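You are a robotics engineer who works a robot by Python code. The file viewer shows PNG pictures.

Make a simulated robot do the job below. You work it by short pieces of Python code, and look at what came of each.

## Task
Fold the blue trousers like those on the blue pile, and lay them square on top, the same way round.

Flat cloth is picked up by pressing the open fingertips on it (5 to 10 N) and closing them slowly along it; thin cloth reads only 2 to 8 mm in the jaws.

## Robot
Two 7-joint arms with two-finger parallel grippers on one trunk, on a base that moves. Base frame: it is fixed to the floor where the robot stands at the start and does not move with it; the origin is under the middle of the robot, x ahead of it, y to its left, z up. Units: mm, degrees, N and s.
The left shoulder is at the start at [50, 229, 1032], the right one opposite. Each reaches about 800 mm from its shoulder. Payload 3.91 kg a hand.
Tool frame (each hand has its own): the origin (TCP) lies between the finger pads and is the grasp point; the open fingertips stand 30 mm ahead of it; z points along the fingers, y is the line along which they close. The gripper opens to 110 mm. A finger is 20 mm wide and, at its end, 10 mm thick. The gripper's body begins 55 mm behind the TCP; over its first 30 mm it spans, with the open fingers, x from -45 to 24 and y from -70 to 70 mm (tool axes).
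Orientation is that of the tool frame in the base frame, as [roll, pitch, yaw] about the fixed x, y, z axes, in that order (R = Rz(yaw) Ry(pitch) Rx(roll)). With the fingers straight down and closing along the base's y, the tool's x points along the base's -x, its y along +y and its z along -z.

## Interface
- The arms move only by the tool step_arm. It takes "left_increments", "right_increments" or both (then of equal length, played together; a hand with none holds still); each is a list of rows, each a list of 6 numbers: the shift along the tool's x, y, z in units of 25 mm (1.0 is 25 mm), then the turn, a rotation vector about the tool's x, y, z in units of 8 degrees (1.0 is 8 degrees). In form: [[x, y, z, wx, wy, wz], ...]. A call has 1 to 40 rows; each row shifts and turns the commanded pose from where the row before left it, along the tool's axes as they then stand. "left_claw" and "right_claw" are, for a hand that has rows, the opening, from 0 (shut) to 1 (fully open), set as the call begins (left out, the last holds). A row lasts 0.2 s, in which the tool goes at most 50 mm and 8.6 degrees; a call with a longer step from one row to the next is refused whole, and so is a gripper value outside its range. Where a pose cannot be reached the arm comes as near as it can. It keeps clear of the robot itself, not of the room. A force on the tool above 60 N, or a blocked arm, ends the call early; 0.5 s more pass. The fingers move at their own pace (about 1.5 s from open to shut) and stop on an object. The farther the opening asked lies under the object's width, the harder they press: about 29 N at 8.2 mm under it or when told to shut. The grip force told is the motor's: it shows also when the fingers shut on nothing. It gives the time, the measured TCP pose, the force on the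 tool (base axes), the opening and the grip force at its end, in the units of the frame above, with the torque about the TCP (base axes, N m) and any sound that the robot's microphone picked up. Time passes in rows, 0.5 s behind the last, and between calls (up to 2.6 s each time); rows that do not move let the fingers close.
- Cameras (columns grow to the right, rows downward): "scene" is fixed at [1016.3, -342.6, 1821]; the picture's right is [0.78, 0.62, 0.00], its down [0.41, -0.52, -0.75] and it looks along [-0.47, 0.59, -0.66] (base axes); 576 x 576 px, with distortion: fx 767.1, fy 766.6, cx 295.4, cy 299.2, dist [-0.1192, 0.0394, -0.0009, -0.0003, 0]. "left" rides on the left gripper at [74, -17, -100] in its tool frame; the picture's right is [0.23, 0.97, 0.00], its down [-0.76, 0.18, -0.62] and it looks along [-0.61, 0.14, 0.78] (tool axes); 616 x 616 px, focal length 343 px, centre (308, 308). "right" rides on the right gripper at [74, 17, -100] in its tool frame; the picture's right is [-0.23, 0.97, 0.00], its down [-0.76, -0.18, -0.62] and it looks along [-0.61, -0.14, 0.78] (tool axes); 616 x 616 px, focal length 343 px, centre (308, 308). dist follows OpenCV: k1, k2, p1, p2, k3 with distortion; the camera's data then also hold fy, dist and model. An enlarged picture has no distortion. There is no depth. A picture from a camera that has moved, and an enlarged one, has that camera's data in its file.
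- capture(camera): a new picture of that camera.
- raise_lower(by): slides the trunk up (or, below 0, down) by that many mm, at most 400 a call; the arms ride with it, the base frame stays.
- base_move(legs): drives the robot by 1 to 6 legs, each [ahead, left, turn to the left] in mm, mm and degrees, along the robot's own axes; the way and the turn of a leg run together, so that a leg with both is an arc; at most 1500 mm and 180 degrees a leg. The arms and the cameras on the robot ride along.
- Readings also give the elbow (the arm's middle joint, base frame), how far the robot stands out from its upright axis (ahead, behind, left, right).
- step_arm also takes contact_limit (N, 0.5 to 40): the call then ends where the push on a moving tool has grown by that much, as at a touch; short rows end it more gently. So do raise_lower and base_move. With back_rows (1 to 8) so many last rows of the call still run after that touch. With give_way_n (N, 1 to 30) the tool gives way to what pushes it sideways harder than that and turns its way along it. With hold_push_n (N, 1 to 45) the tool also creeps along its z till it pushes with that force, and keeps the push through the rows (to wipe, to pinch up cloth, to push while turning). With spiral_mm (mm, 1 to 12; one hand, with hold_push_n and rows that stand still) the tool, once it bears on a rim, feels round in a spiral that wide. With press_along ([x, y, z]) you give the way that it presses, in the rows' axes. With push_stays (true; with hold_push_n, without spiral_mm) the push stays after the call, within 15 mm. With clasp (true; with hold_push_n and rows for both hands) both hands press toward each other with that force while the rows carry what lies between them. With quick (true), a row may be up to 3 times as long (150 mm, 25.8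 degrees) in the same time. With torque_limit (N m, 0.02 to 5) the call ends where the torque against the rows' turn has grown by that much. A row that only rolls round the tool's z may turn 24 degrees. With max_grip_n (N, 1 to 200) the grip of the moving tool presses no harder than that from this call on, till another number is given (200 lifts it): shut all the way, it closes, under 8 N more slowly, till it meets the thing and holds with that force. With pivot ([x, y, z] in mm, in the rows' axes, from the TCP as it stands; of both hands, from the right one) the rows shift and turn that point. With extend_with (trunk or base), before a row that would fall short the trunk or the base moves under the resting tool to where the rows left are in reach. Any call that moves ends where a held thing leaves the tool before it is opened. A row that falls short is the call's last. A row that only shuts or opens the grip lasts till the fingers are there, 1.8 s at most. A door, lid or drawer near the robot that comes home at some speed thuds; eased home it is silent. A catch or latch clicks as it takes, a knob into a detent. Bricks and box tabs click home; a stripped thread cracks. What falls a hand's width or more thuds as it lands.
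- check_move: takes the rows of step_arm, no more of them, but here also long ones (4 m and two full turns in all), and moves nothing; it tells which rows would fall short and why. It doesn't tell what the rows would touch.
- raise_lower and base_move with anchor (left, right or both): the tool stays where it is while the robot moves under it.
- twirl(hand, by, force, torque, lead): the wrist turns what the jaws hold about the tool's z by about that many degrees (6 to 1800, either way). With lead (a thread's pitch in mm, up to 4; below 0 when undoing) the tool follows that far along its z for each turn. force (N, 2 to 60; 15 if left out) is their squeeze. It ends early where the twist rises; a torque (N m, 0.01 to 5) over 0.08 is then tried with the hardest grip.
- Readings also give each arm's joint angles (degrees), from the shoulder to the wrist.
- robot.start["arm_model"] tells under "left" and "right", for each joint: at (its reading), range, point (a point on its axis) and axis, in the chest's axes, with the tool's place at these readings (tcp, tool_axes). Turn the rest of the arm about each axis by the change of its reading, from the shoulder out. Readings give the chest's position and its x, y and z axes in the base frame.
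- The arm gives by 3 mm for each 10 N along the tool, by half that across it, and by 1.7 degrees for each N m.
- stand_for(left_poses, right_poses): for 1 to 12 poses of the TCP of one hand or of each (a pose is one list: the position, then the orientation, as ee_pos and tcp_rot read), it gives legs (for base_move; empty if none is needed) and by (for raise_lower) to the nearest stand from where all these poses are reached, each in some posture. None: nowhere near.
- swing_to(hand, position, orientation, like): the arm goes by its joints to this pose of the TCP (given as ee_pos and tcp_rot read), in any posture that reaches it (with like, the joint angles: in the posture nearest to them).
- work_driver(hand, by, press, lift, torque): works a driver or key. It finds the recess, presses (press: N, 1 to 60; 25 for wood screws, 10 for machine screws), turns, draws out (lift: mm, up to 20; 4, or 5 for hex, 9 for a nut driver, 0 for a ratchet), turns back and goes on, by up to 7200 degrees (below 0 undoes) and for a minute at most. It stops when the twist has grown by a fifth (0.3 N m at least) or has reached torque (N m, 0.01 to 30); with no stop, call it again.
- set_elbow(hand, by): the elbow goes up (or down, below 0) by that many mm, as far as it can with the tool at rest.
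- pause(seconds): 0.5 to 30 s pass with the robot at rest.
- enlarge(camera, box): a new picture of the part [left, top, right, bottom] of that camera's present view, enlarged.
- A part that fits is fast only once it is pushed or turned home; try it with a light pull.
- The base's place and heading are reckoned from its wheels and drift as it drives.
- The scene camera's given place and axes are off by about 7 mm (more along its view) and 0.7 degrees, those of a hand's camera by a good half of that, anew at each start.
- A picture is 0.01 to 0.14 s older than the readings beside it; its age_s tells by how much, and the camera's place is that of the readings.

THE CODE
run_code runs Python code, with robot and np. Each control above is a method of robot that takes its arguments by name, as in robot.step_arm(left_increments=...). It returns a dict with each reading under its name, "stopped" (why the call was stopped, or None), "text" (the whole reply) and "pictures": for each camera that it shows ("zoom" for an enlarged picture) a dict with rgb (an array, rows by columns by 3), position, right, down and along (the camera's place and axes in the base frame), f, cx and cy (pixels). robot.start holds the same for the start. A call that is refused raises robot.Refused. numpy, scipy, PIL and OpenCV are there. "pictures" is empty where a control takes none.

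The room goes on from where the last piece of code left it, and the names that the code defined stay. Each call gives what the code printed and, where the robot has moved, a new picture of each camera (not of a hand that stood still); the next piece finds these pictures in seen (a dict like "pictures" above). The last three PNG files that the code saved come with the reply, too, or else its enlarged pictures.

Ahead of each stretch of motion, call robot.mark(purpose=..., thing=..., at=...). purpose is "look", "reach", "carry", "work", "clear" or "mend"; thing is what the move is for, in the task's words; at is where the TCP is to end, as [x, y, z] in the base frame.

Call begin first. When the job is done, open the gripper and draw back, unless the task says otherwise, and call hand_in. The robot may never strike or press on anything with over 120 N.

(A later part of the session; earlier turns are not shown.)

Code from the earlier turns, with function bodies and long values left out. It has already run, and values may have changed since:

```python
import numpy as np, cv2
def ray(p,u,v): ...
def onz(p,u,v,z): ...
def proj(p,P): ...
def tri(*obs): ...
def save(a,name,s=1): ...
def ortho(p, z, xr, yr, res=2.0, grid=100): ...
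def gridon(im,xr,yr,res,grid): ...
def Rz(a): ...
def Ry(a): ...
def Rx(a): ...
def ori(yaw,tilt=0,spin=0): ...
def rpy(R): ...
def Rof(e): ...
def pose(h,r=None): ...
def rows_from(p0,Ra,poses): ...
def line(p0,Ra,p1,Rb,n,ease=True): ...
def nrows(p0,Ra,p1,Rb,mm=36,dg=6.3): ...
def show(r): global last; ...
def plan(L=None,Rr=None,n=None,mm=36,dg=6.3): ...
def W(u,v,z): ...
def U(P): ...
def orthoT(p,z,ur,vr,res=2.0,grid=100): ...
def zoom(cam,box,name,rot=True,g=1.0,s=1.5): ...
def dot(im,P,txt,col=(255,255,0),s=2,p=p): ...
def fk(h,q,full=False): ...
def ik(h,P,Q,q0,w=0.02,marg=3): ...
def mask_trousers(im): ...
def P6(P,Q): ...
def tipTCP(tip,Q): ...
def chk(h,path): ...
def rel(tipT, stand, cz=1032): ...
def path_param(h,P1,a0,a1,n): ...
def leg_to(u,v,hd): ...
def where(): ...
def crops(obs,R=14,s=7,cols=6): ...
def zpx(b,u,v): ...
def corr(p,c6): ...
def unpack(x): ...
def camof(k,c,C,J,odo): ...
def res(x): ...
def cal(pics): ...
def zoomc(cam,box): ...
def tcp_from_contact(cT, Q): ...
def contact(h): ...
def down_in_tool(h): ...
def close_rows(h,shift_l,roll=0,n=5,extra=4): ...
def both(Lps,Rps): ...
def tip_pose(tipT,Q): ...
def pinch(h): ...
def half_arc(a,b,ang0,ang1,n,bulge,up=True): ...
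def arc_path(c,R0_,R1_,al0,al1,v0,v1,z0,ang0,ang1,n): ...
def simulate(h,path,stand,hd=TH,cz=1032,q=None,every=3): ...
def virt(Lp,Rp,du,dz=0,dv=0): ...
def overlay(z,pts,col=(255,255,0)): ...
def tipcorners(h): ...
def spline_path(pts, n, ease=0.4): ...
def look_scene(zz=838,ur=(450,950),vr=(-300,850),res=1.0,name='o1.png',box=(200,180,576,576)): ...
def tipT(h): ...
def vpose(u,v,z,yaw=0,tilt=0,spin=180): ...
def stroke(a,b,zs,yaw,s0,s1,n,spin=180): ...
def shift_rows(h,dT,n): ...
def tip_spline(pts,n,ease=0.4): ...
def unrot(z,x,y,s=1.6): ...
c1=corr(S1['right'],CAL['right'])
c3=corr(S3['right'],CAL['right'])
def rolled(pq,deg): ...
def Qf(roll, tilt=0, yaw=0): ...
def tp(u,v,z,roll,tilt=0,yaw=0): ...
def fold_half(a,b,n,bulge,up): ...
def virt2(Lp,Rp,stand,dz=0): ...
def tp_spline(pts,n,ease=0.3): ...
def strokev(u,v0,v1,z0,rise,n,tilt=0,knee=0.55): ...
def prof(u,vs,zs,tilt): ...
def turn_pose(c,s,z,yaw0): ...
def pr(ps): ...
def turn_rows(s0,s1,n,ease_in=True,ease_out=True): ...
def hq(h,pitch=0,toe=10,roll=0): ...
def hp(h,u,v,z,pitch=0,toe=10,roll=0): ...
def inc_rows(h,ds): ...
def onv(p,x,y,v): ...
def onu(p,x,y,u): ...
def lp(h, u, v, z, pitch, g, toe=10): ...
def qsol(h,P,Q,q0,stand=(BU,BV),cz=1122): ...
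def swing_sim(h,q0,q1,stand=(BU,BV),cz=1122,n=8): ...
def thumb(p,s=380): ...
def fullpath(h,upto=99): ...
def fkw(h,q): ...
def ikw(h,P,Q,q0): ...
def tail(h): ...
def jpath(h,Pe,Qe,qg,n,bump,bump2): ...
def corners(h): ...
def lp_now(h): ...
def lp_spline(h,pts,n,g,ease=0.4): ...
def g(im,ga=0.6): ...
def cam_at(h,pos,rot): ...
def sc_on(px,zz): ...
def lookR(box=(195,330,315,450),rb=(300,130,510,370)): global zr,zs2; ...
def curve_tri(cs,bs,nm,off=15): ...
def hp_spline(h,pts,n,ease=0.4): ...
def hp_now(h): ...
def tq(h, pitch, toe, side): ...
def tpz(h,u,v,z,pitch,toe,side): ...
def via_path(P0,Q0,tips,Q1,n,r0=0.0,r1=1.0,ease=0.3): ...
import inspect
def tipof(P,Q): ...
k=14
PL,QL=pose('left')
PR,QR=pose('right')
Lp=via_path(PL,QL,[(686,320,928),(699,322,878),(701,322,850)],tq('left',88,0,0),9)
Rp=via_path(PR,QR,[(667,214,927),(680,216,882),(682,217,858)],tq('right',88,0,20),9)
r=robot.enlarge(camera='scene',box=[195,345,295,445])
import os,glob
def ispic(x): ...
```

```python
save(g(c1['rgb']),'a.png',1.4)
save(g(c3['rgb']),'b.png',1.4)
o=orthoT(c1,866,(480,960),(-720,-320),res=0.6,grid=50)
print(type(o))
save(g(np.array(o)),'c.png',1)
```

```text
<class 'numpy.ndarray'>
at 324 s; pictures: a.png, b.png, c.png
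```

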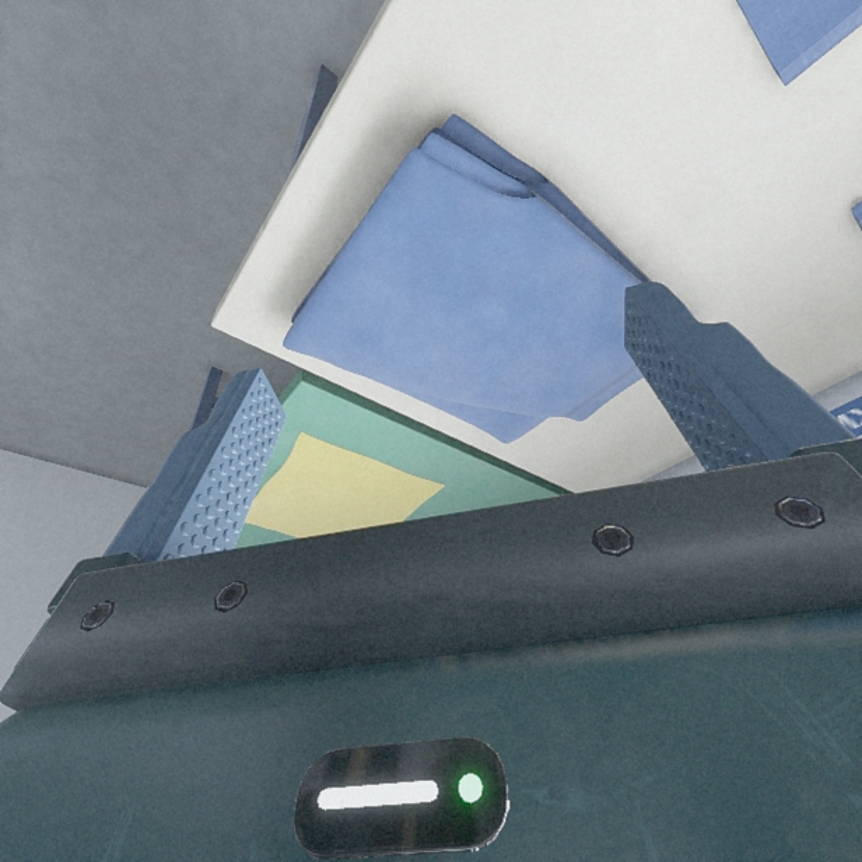

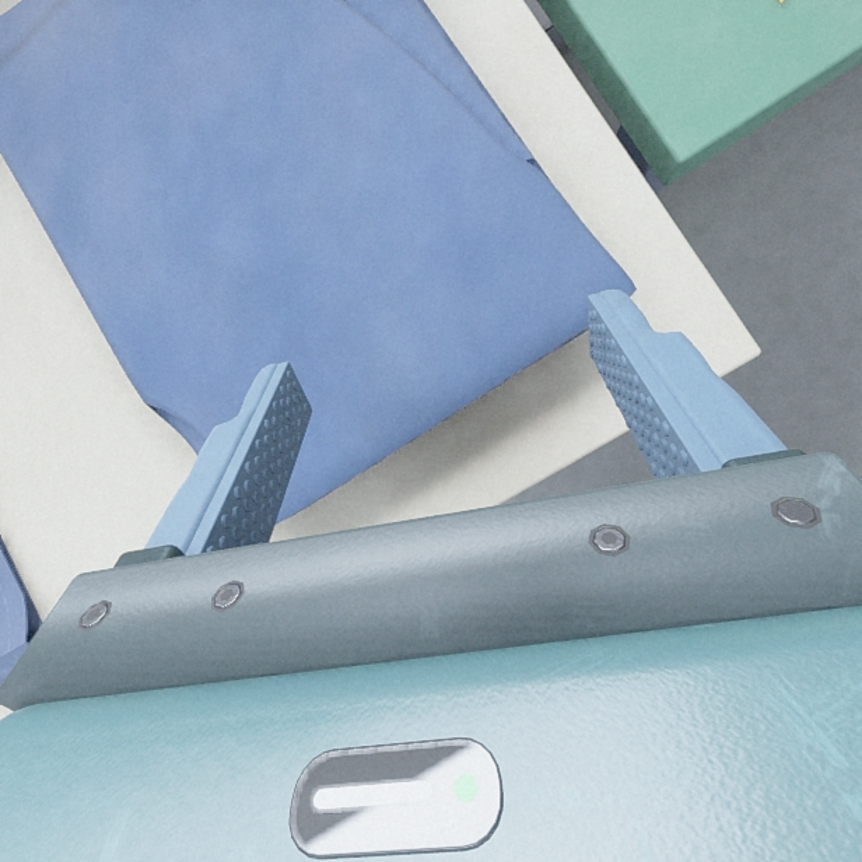

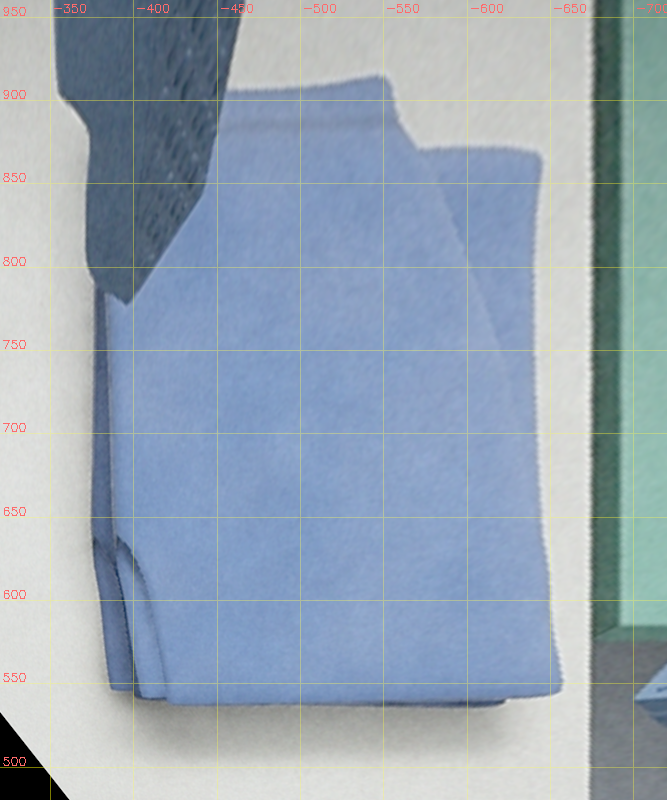

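```python
S_=cal({k:v for k,v in seen.items()})
o=orthoT(S_['scene'],848,(380,800),(0,420),res=0.5,grid=50); save(g(o),'a.png',1)
o=orthoT(S_['left'],845,(380,800),(100,450),res=0.5,grid=50); save(g(o),'b.png',1)
o=orthoT(S_['right'],848,(380,800),(50,420),res=0.5,grid=50); save(g(o),'c.png',1)
```

```text
at 324 s; pictures: a.png, b.png, c.png
```

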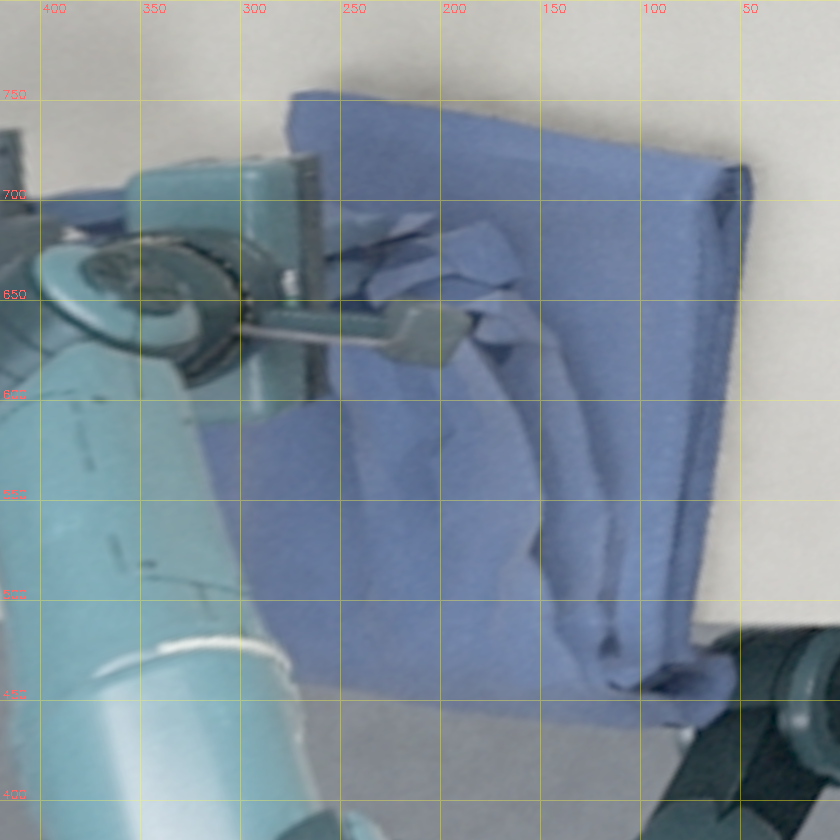

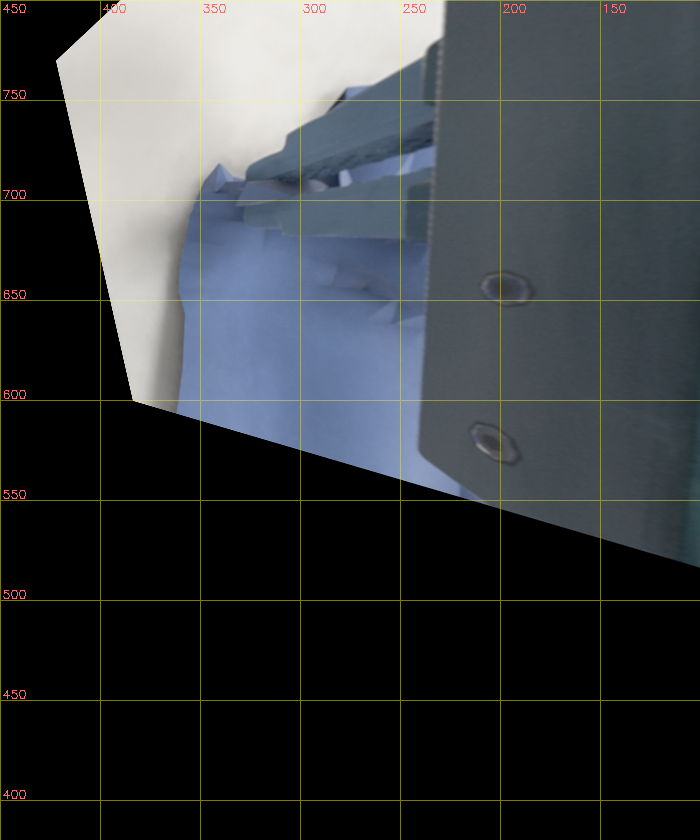

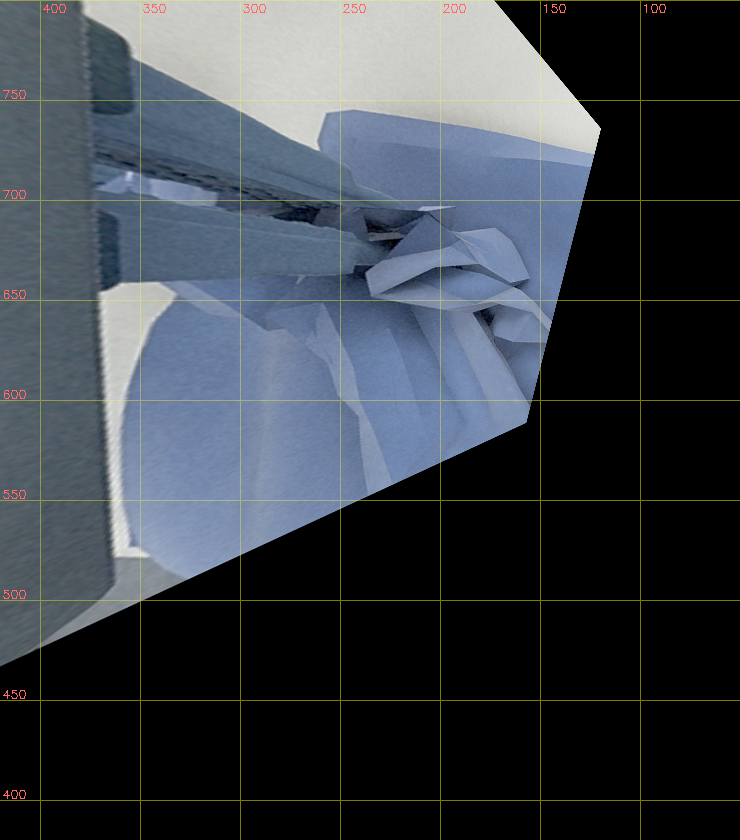

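```python
PL,QL=pose('left'); PR,QR=pose('right')
Lp=via_path(PL,QL,[(695,317,890),(686,303,928),(690,284,925),(703,283,885),(707,290,858)],tq('left',88,-4,0),16)
Rp=via_path(PR,QR,[(674,213,897),(661,199,932),(659,181,929),(672,180,891),(676,187,864)],tq('right',88,4,20),16)
print([round(np.linalg.norm(tipof(*a)-tipof(*b))) for a,b in zip(Lp,Rp)])
for h,pp in (('left',Lp),('right',Rp)):
    Q=pp[-1][1]; y=Q[:,1]; print(h,'closing axis in table frame',np.round(U(y)-U(np.zeros(3)),2))
kw=both(Lp,Rp); print(robot.check_move(**kw)['text'][:300])
```

```text
[106, 106, 106, 106, 106, 107, 107, 107, 108, 108, 108, 108, 108, 108, 108, 108]
left closing axis in table frame [1.  0.1 0. ]
right closing axis in table frame [-1.  -0.1 -0.1]
every row is in reach
at 324 s; pictures: scene
```

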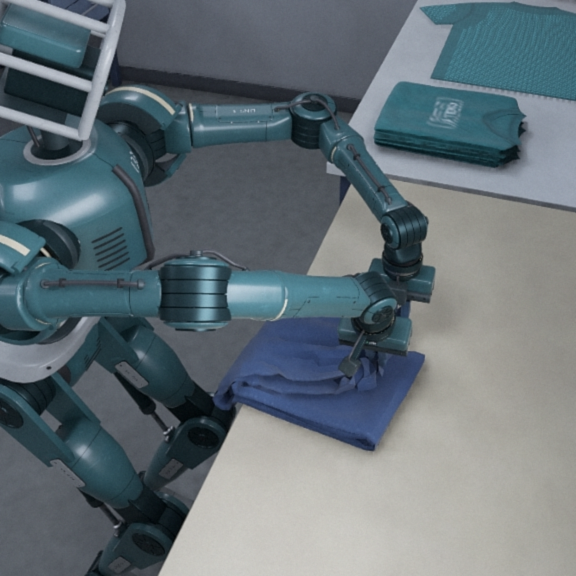

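```python
Lp=via_path(PL,QL,[(695,317,890),(686,303,928),(690,284,925),(703,283,885),(707,290,858)],tq('left',88,7,0),16)
Rp=via_path(PR,QR,[(674,213,897),(661,199,932),(659,181,929),(672,180,891),(676,187,864)],tq('right',88,-7,20),16)
kw=both(Lp,Rp); t_=robot.check_move(**kw)['text']; print(t_[:300])
if t_.startswith('every row'):
    robot.mark(purpose='work',thing='blue trousers',at=[float(x) for x in Lp[-1][0]])
    r=robot.step_arm(**kw); show(r); print(where())
    r=robot.enlarge(camera='scene',box=[190,270,450,530])
    save(g(r['pictures']['zoom']['rgb']),'z1.png',1.5)
    r=robot.enlarge(camera='scene',box=[195,345,295,445])
    save(g(r['pictures']['zoom']['rgb']),'z2.png',1.5)
```

```text
every row is in reach
stopped: None t 328.0
left [560.6, 518.1, 888.7] [178.2, 0.0, 103.4] F [0.9, -0.8, 0.0] gap 8.0 gf 23.2 
    q [90.3, 22.8, -99.2, 71.8, 91.9, -80.1, -48.2] el [284.0, 639.8, 1122.1]
right [571.1, 401.1, 892.1] [179.6, 19.9, -76.8] F [-0.1, 0.2, 0.8] gap 6.6 gf 20.1 
    q [109.7, 7.4, -132.9, 76.1, -41.3, 43.3, 139.1] el [491.0, 92.9, 1215.1]
base [76.8, 210.5, 20.6] chest [77.9, 209.7, 1123.3] out [620.0, 300.0, 400.0, 330.0]
  * left joints allow a turn about the tool's z of [120.0, -220.0]
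  * right joints allow a turn about the tool's z of [40.0, -320.0]
base T [145.4 170.5] 0.2
left tcp T [706.  290.2 888.7] tip T [707.  290.1 858.7]
right tcp T [675.1 176.9 892.1] tip T [676.2 187.  863.9]
None
at 328 s; pictures: scene, right, left, z1.png, z2.png
```

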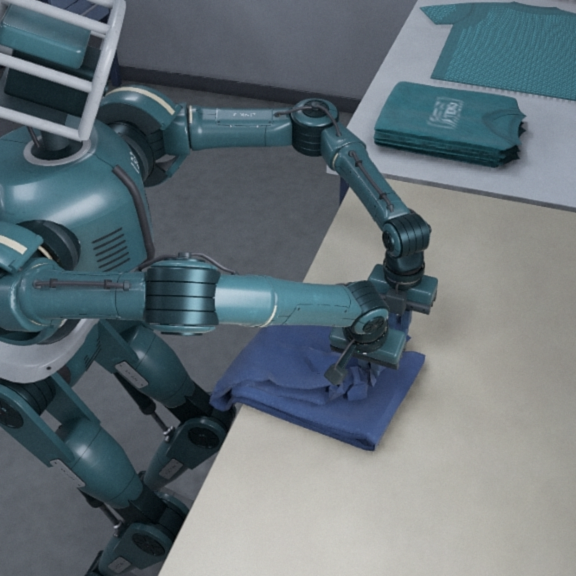

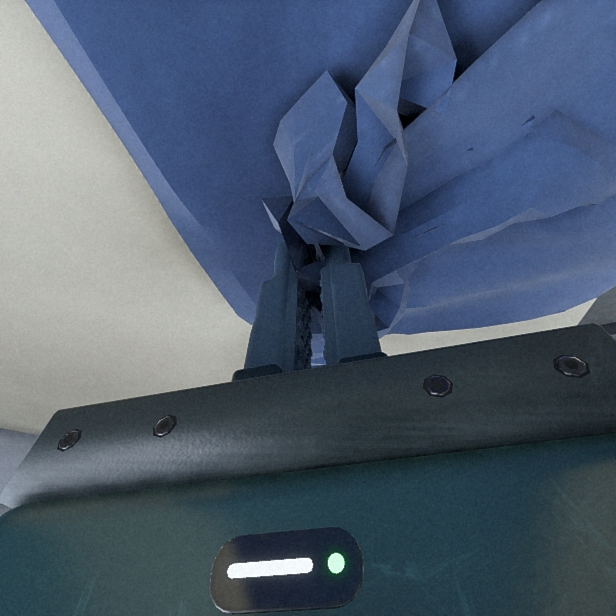

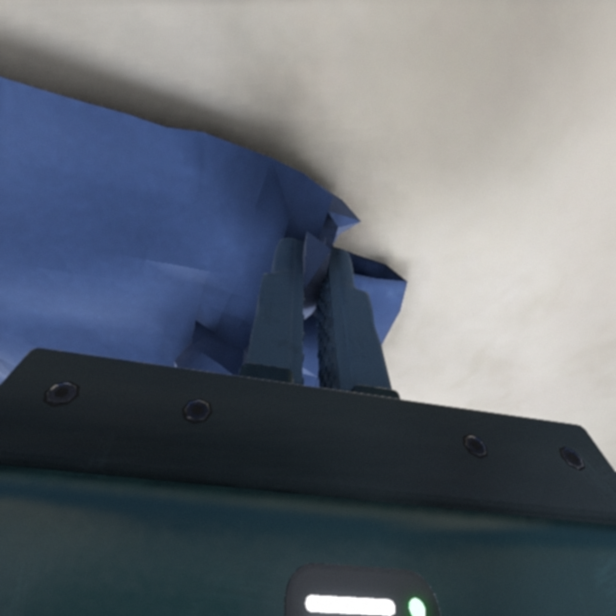

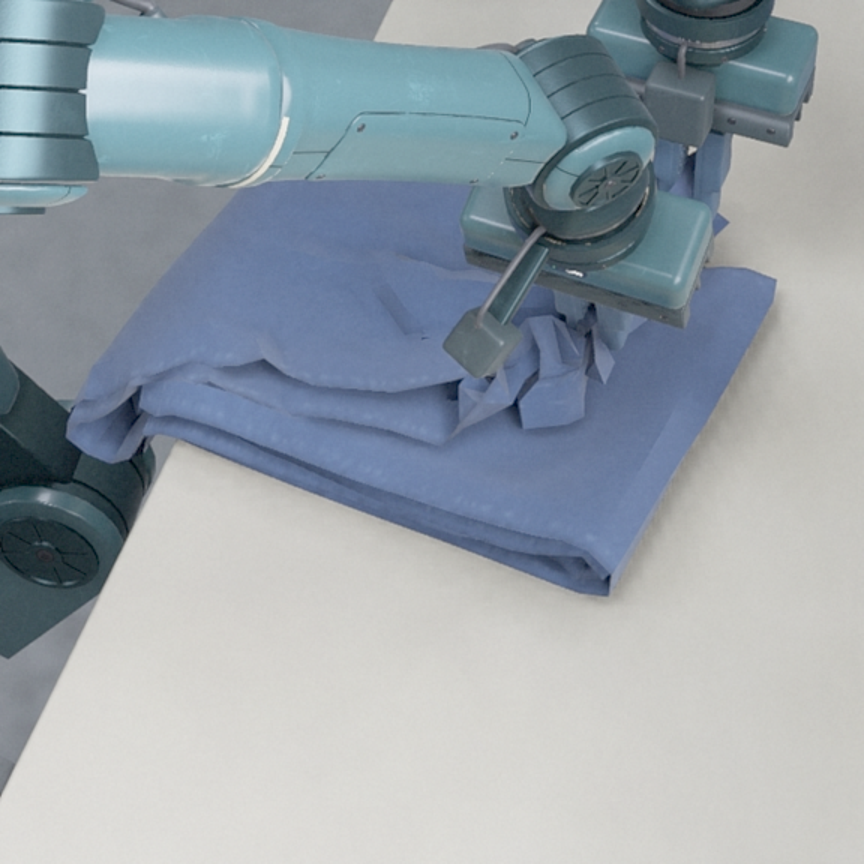

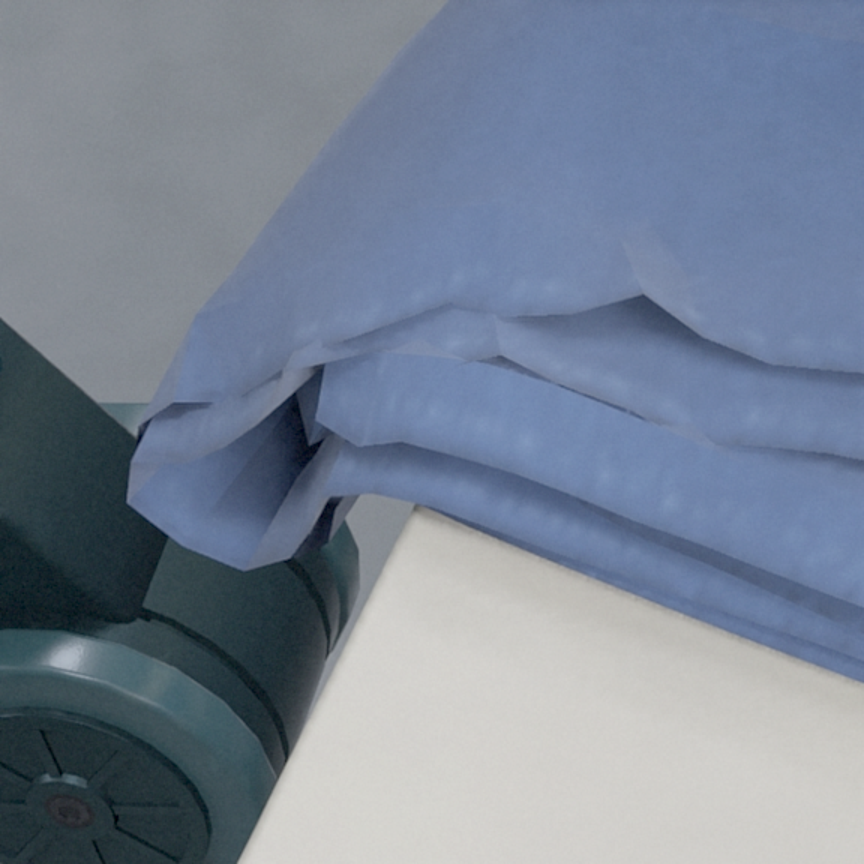

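```python
r=robot.enlarge(camera='right',box=[230,0,510,280])
zr=r['pictures']['zoom']; save(g(zr['rgb']),'z1.png',1.4)
r=robot.enlarge(camera='scene',box=[305,345,405,425])
zs2=r['pictures']['zoom']; save(g(zs2['rgb']),'z2.png',1.5)
r=robot.enlarge(camera='left',box=[150,120,430,400])
zl=r['pictures']['zoom']; save(g(zl['rgb'],0.5),'z3.png',1.4)
```

```text
at 328 s; pictures: z1.png, z2.png, z3.png
```

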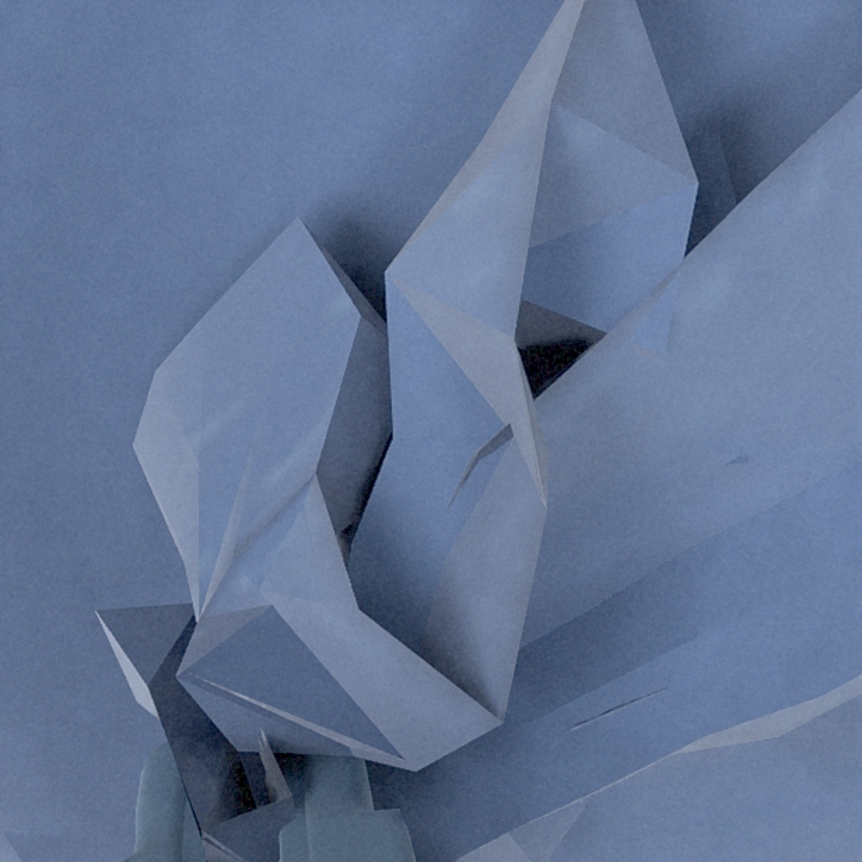

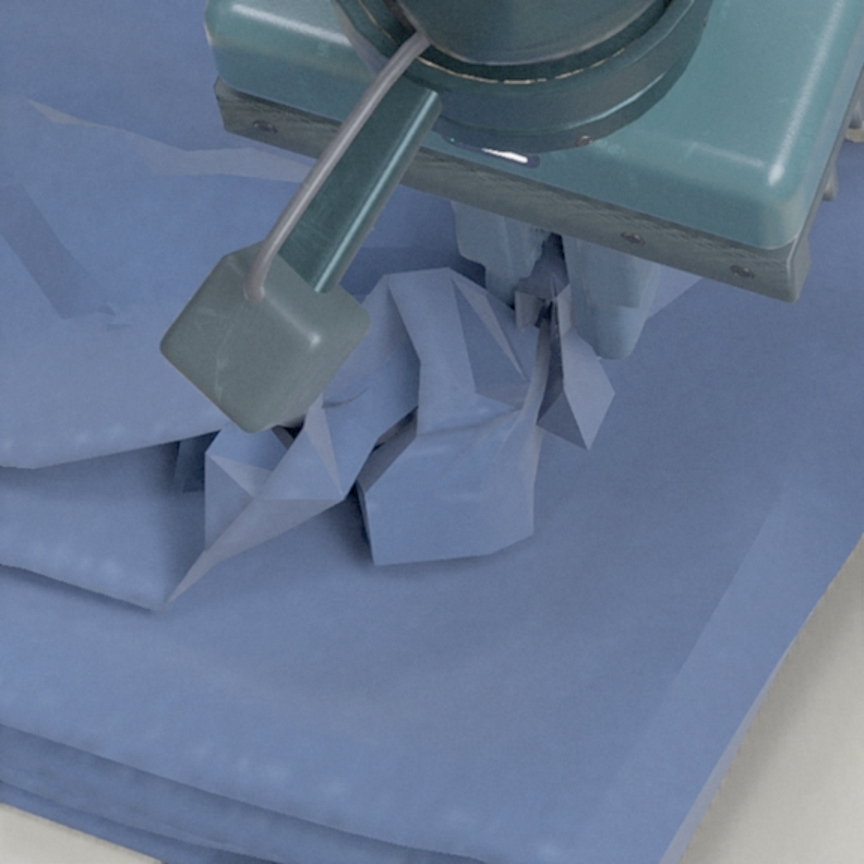

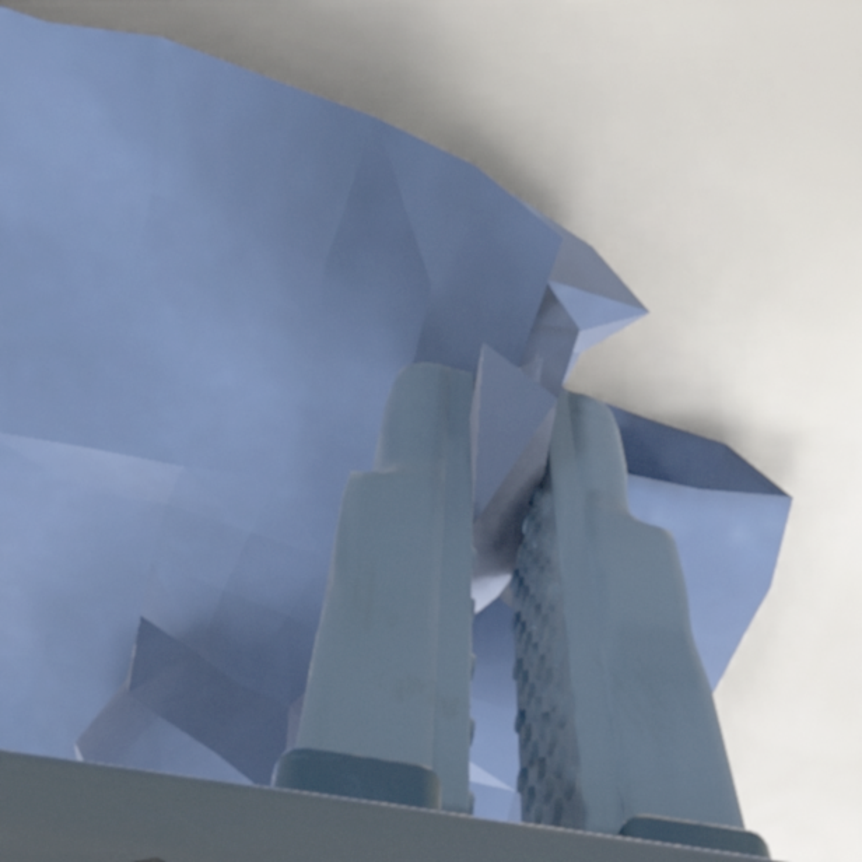

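```python
robot.mark(purpose='clear',thing='blue trousers',at=[float(x) for x in W(735,290,930)])
r=robot.step_arm(left_increments=inc_rows('left',[(1,1,-6),(1,1,-5),(0,0,0)]),right_increments=inc_rows('right',[(1,1,-7),(1,1,-7),(0,0,0)])); show(r); print(where())
```

```text
stopped: None t 328.9
left [561.5, 521.0, 878.0] [178.1, 0.2, 103.4] F [0.5, -1.3, 1.4] gap 8.0 gf 22.9 
    q [89.1, 22.7, -99.3, 71.0, 91.3, -79.1, -48.8] el [284.1, 639.9, 1115.9]
right [572.3, 404.9, 878.9] [179.6, 20.0, -76.7] F [-0.1, 0.2, 2.7] gap 6.6 gf 21.0 
    q [107.8, 6.5, -133.2, 74.5, -41.6, 42.6, 138.6] el [491.8, 97.8, 1205.0]
base [76.8, 210.5, 20.6] chest [77.7, 209.7, 1123.4] out [620.0, 300.0, 400.0, 320.0]
  * left joints allow a turn about the tool's z of [120.0, -220.0]
  * right joints allow a turn about the tool's z of [40.0, -320.0]
base T [145.4 170.5] 0.2
left tcp T [707.9 292.6 878. ] tip T [708.9 292.4 848. ]
right tcp T [677.5 180.  878.9] tip T [678.6 190.2 850.7]
None
at 329 s; pictures: scene, right, left
```

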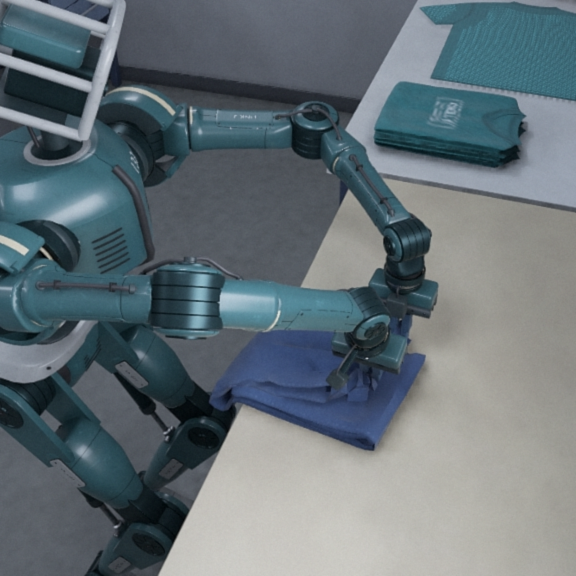

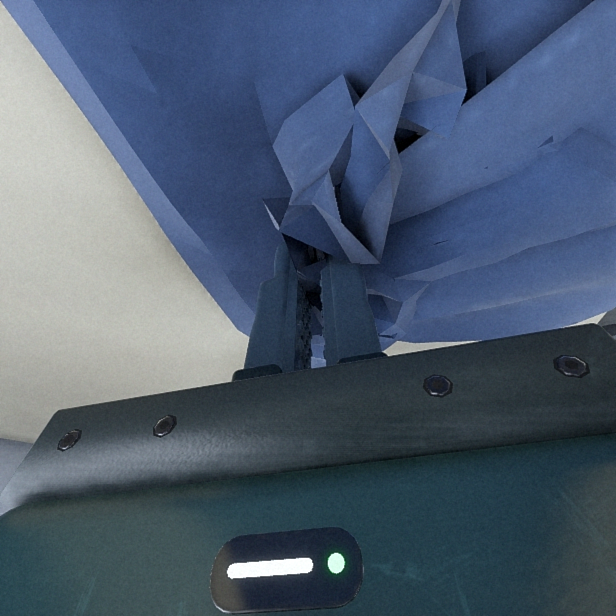

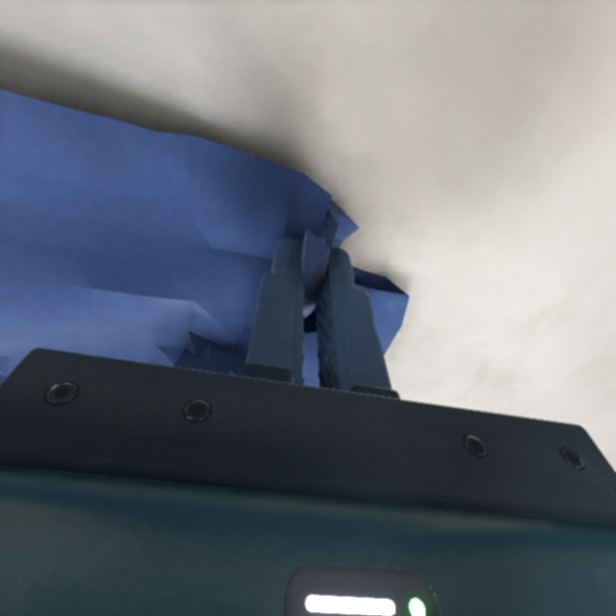

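```python
dl=[(7,-1,1),(7,-1,1),(7,-1,0),(2,0,0),(3,0,8),(3,0,25),(0,0,25)]
dr=[(7,-1,2),(7,-1,1),(7,-1,0),(2,0,0),(3,-2,8),(3,-8,25),(0,-8,25)]
r=robot.step_arm(left_increments=inc_rows('left',dl),right_increments=inc_rows('right',dr),left_claw=0.47,right_claw=0.47); show(r); print(where())
r=robot.enlarge(camera='scene',box=[290,300,440,450])
zs2=r['pictures']['zoom']; save(g(zs2['rgb']),'z2.png',1.5)
```

```text
stopped: None t 330.9
left [590.0, 528.3, 936.9] [178.3, 0.0, 103.4] F [1.0, 0.0, -0.5] gap 51.4 gf 0.0 
    q [92.9, 18.1, -95.4, 60.7, 93.6, -86.0, -54.8] el [299.0, 620.0, 1138.9]
right [607.0, 394.5, 939.0] [179.6, 20.1, -76.9] F [0.1, -0.2, 0.1] gap 52.2 gf 0.0 
    q [109.1, 10.6, -126.1, 69.0, -43.8, 53.7, 136.3] el [495.8, 76.9, 1215.0]
base [76.9, 210.5, 20.6] chest [78.2, 209.7, 1125.8] out [650.0, 300.0, 370.0, 350.0]
  * left joints allow a turn about the tool's z of [110.0, -230.0]
  * right joints allow a turn about the tool's z of [50.0, -320.0]
base T [145.5 170.5] 0.2
left tcp T [737.1 289.5 936.9] tip T [738.  289.4 906.9]
right tcp T [706.4 158.2 939. ] tip T [707.5 168.4 910.8]
None
at 331 s; pictures: scene, right, left, z2.png
```

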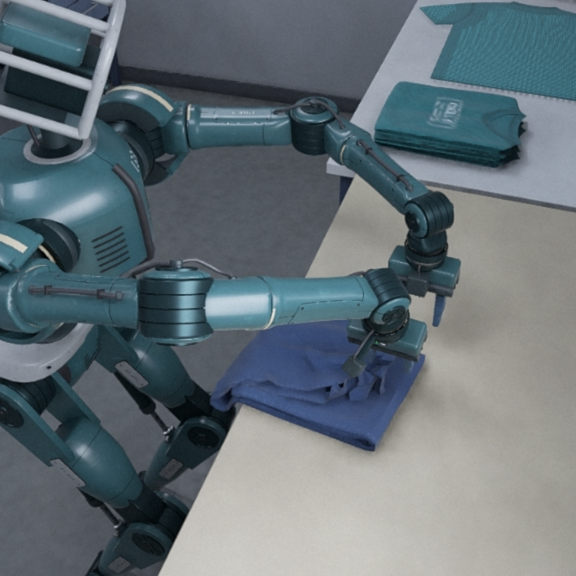

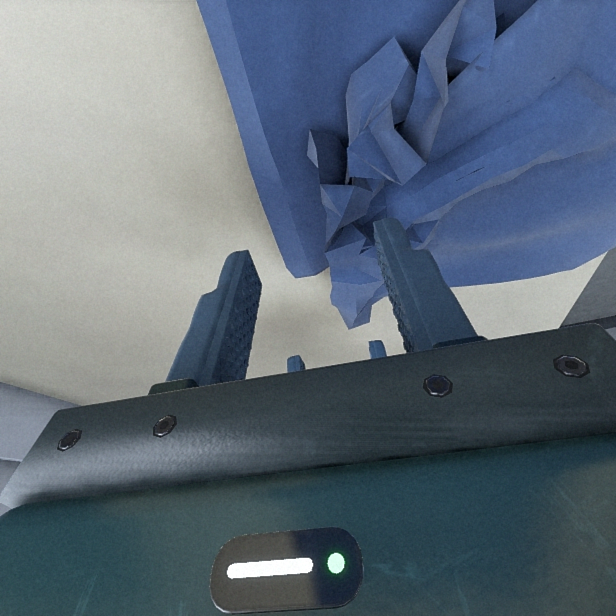

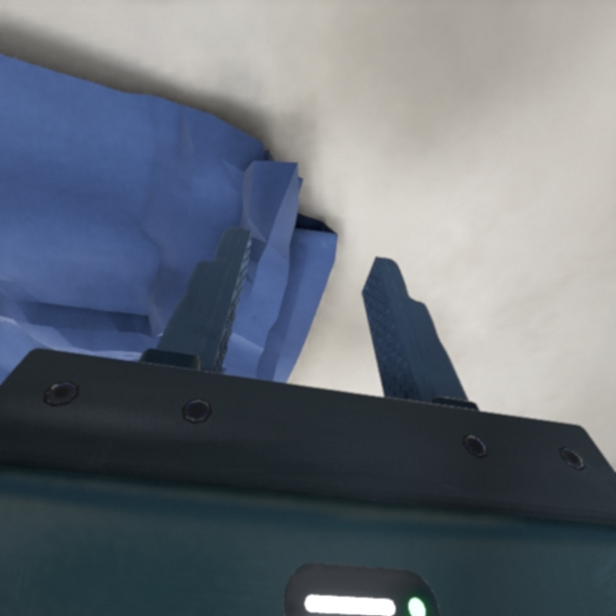

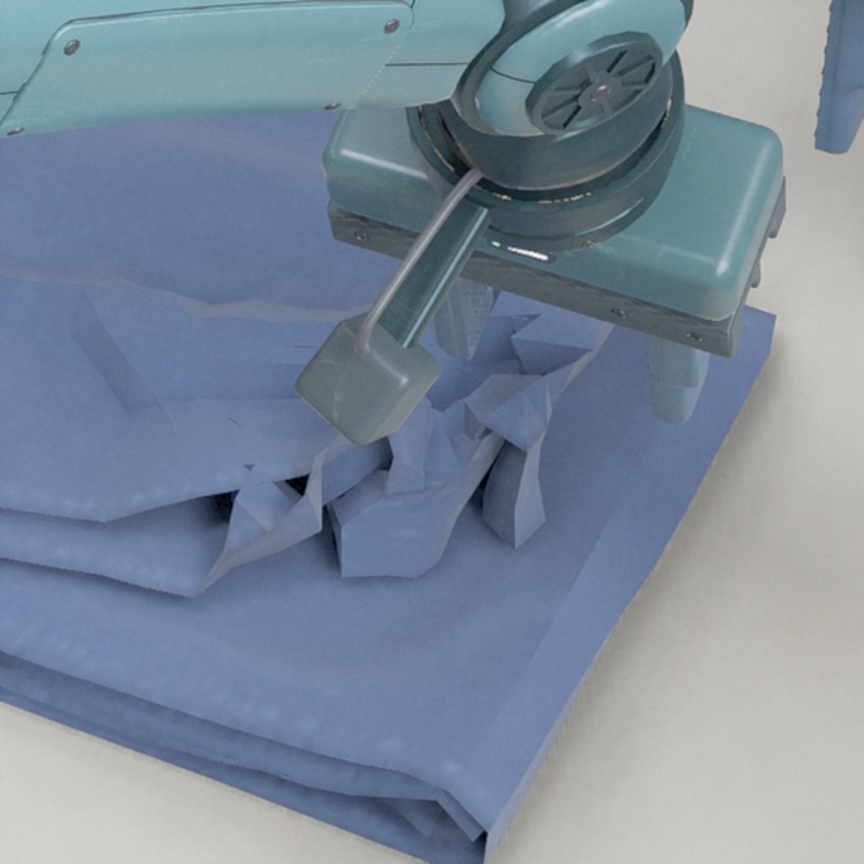

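```python
r=robot.enlarge(camera='right',box=[280,0,540,260])
zr=cal({'right':r['pictures']['zoom']})['right']; save(g(zr['rgb']),'z1.png',1.6)
r=robot.enlarge(camera='scene',box=[315,335,405,425])
zs2=cal({'scene':r['pictures']['zoom']})['scene']; save(g(zs2['rgb']),'z2.png',1.6)
S_=cal(dict(seen))
o=orthoT(S_['right'],856,(540,780),(100,380),res=0.3,grid=20); save(g(o),'z3.png',1)
```

```text
at 331 s; pictures: z1.png, z2.png, z3.png
```

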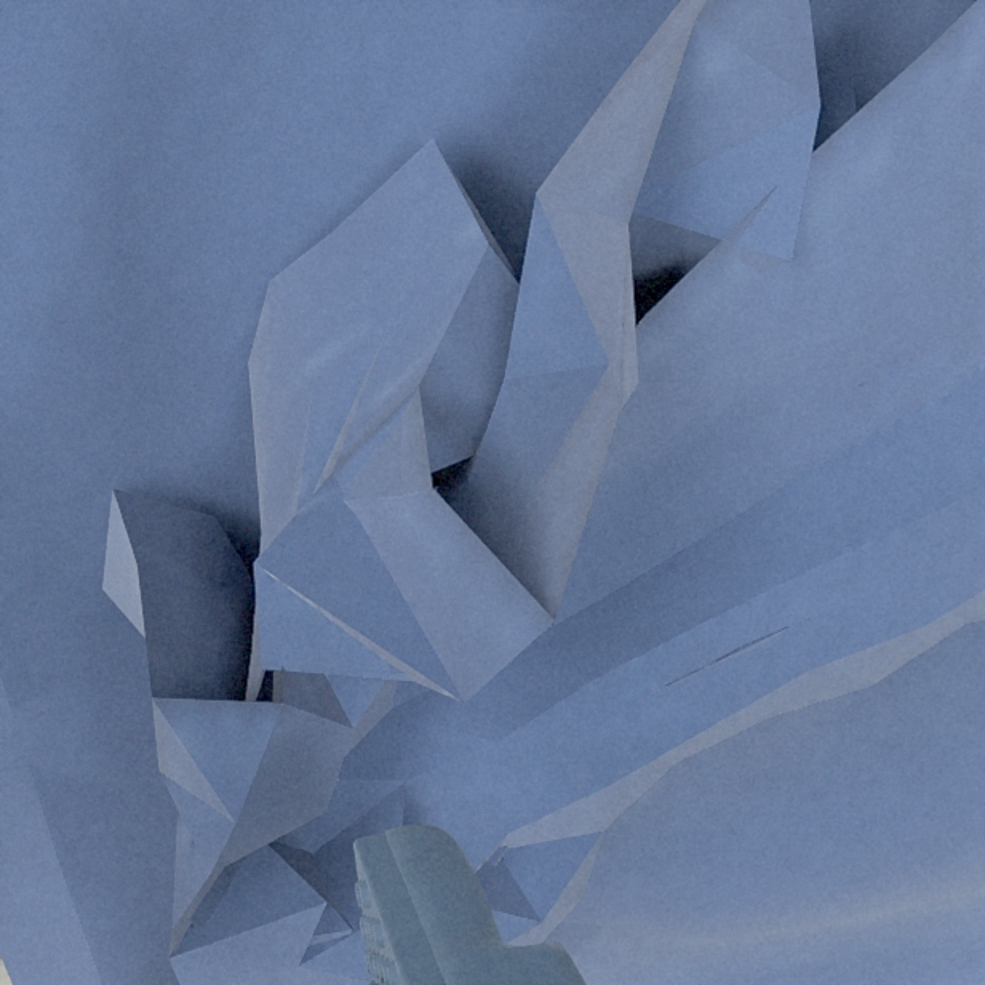

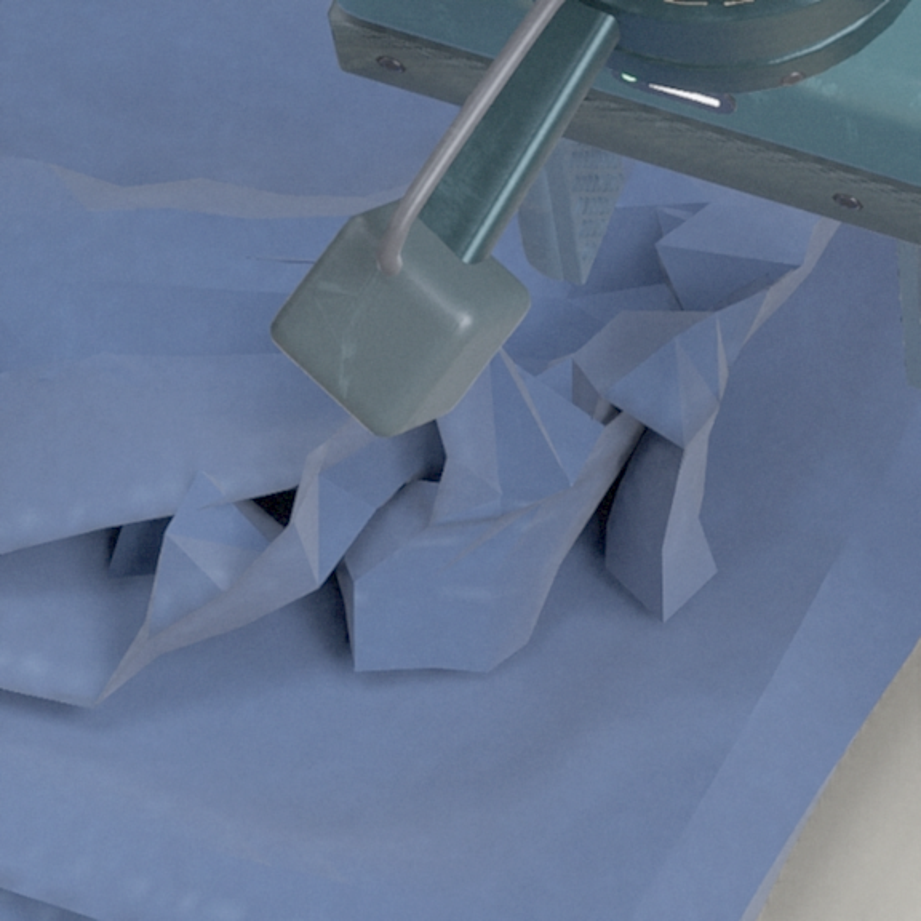

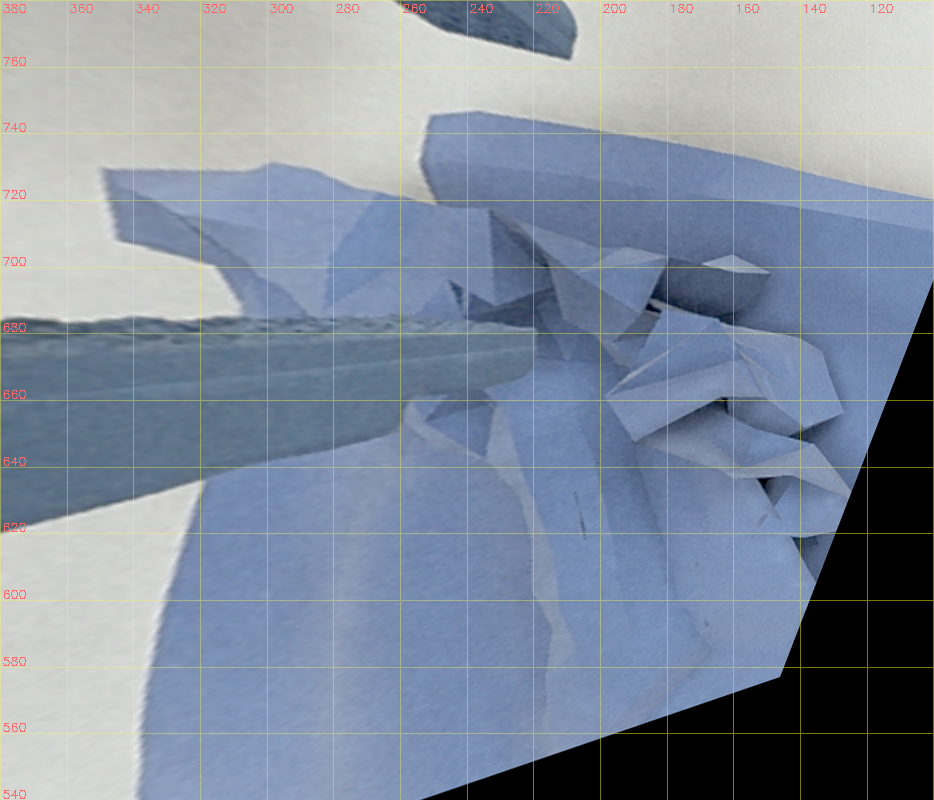

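```python
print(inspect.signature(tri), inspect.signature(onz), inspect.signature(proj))
prs=[((434,140),(356,670)),((270,280),(490,671)),((115,490),(664,620)),((460,698),(500,350)),((258,562),(572,485)),((538,193),(318,585)),((820,108),(165,535)),((793,258),(203,475)),((154,699),(685,447)),((103,585),(717,572)),((345,498),(502,510)),((327,903),(657,246))]
for a,b in prs:
    try:
        t=tri(zr,np.array(a)/1.6,zs2,np.array(b)/1.6)
    except Exception as e:
        print(e); break
    print(a,b,t)
```

```text
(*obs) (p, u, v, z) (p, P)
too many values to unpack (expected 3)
at 331 s; pictures: none, as the robot has not moved
```

```python
for a,b in prs:
    t=tri((zr,a[0]/1.6,a[1]/1.6),(zs2,b[0]/1.6,b[1]/1.6))
    P=t[0] if isinstance(t,tuple) else t
    print(a,b,np.round(U(P)), t[1] if isinstance(t,tuple) else '')
# finger tip check
print(corners('right'))
```

```text
(434, 140) (356, 670) [656. 129. 854.] [0.7, 0.7]
(270, 280) (490, 671) [676. 137. 850.] [1.5, 1.5]
(115, 490) (664, 620) [700. 155. 850.] [2.3, 2.3]
(460, 698) (500, 350) [659. 219. 834.] [1.2, 1.2]
(258, 562) (572, 485) [685. 146. 887.] [2.3, 2.3]
(538, 193) (318, 585) [650. 128. 873.] [0.0, 0.0]
(820, 108) (165, 535) [624. 132. 870.] [0.6, 0.6]
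(793, 258) (203, 475) [627. 141. 876.] [0.6, 0.6]
(154, 699) (685, 447) [700. 163. 881.] [2.6, 2.6]
(103, 585) (717, 572) [706. 168. 848.] [2.5, 2.5]
(345, 498) (502, 510) [674. 149. 875.] [1.2, 1.2]
(327, 903) (657, 246) [686. 211. 877.] [1.7, 1.7]
[array([627.7, 419.6, 914.1]), array([637.5, 421.9, 914. ]), array([576.9, 407.7, 914.4]), array([567.2, 405.4, 914.5]), array([632. , 401.3, 907.2]), array([641.7, 403.6, 907.2]), array([581.2, 389.4, 907.6]), array([571.4, 387.1, 907.6])]
at 331 s; pictures: none, as the robot has not moved
```

```python
PL,QL=pose('left'); PR,QR=pose('right')
Lp=via_path(PL,QL,[(700,302,892),(672,308,868),(668,309,841)],tq('left',90,7,10),9)
Rp=via_path(PR,QR,[(688,200,903),(674,217,882),(672,216,858)],tq('right',90,-12,22),9)
kw=both(Lp,Rp); t_=robot.check_move(**kw)['text']; print(t_[:300])
if t_.startswith('every row'):
    robot.mark(purpose='mend',thing='blue trousers',at=[float(x) for x in Rp[-1][0]])
    r=robot.step_arm(**kw,right_claw=0.33,left_claw=0.4); show(r); print(where())
    r=robot.enlarge(camera='scene',box=[290,300,440,450])
    zs2=r['pictures']['zoom']; save(g(zs2['rgb']),'z2.png',1.5)
```

```text
every row is in reach
stopped: None t 333.4
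left [517.2, 526.7, 870.5] [179.0, 9.7, 103.4] F [0.6, -0.5, 0.1] gap 44.3 gf 0.1 
    q [85.9, 34.6, -95.7, 83.9, 94.3, -74.5, -48.8] el [237.9, 683.9, 1101.9]
right [558.5, 426.2, 885.3] [175.4, 21.2, -82.3] F [0.2, 0.3, 1.0] gap 35.2 gf 0.3 
    q [105.3, 5.7, -127.9, 72.1, -43.8, 45.9, 145.5] el [494.0, 105.1, 1192.9]
base [76.8, 210.5, 20.6] chest [78.0, 209.6, 1122.7] out [590.0, 300.0, 460.0, 320.0]
  * left joints allow a turn about the tool's z of [120.0, -220.0]
  * right joints allow a turn about the tool's z of [40.0, -330.0]
base T [145.4 170.5] 0.2
left tcp T [668.4 313.4 870.5] tip T [668.3 308.3 840.9]
right tcp T [672.  204.8 885.3] tip T [672.1 215.9 857.4]
None
at 333 s; pictures: scene, right, left, z2.png
```

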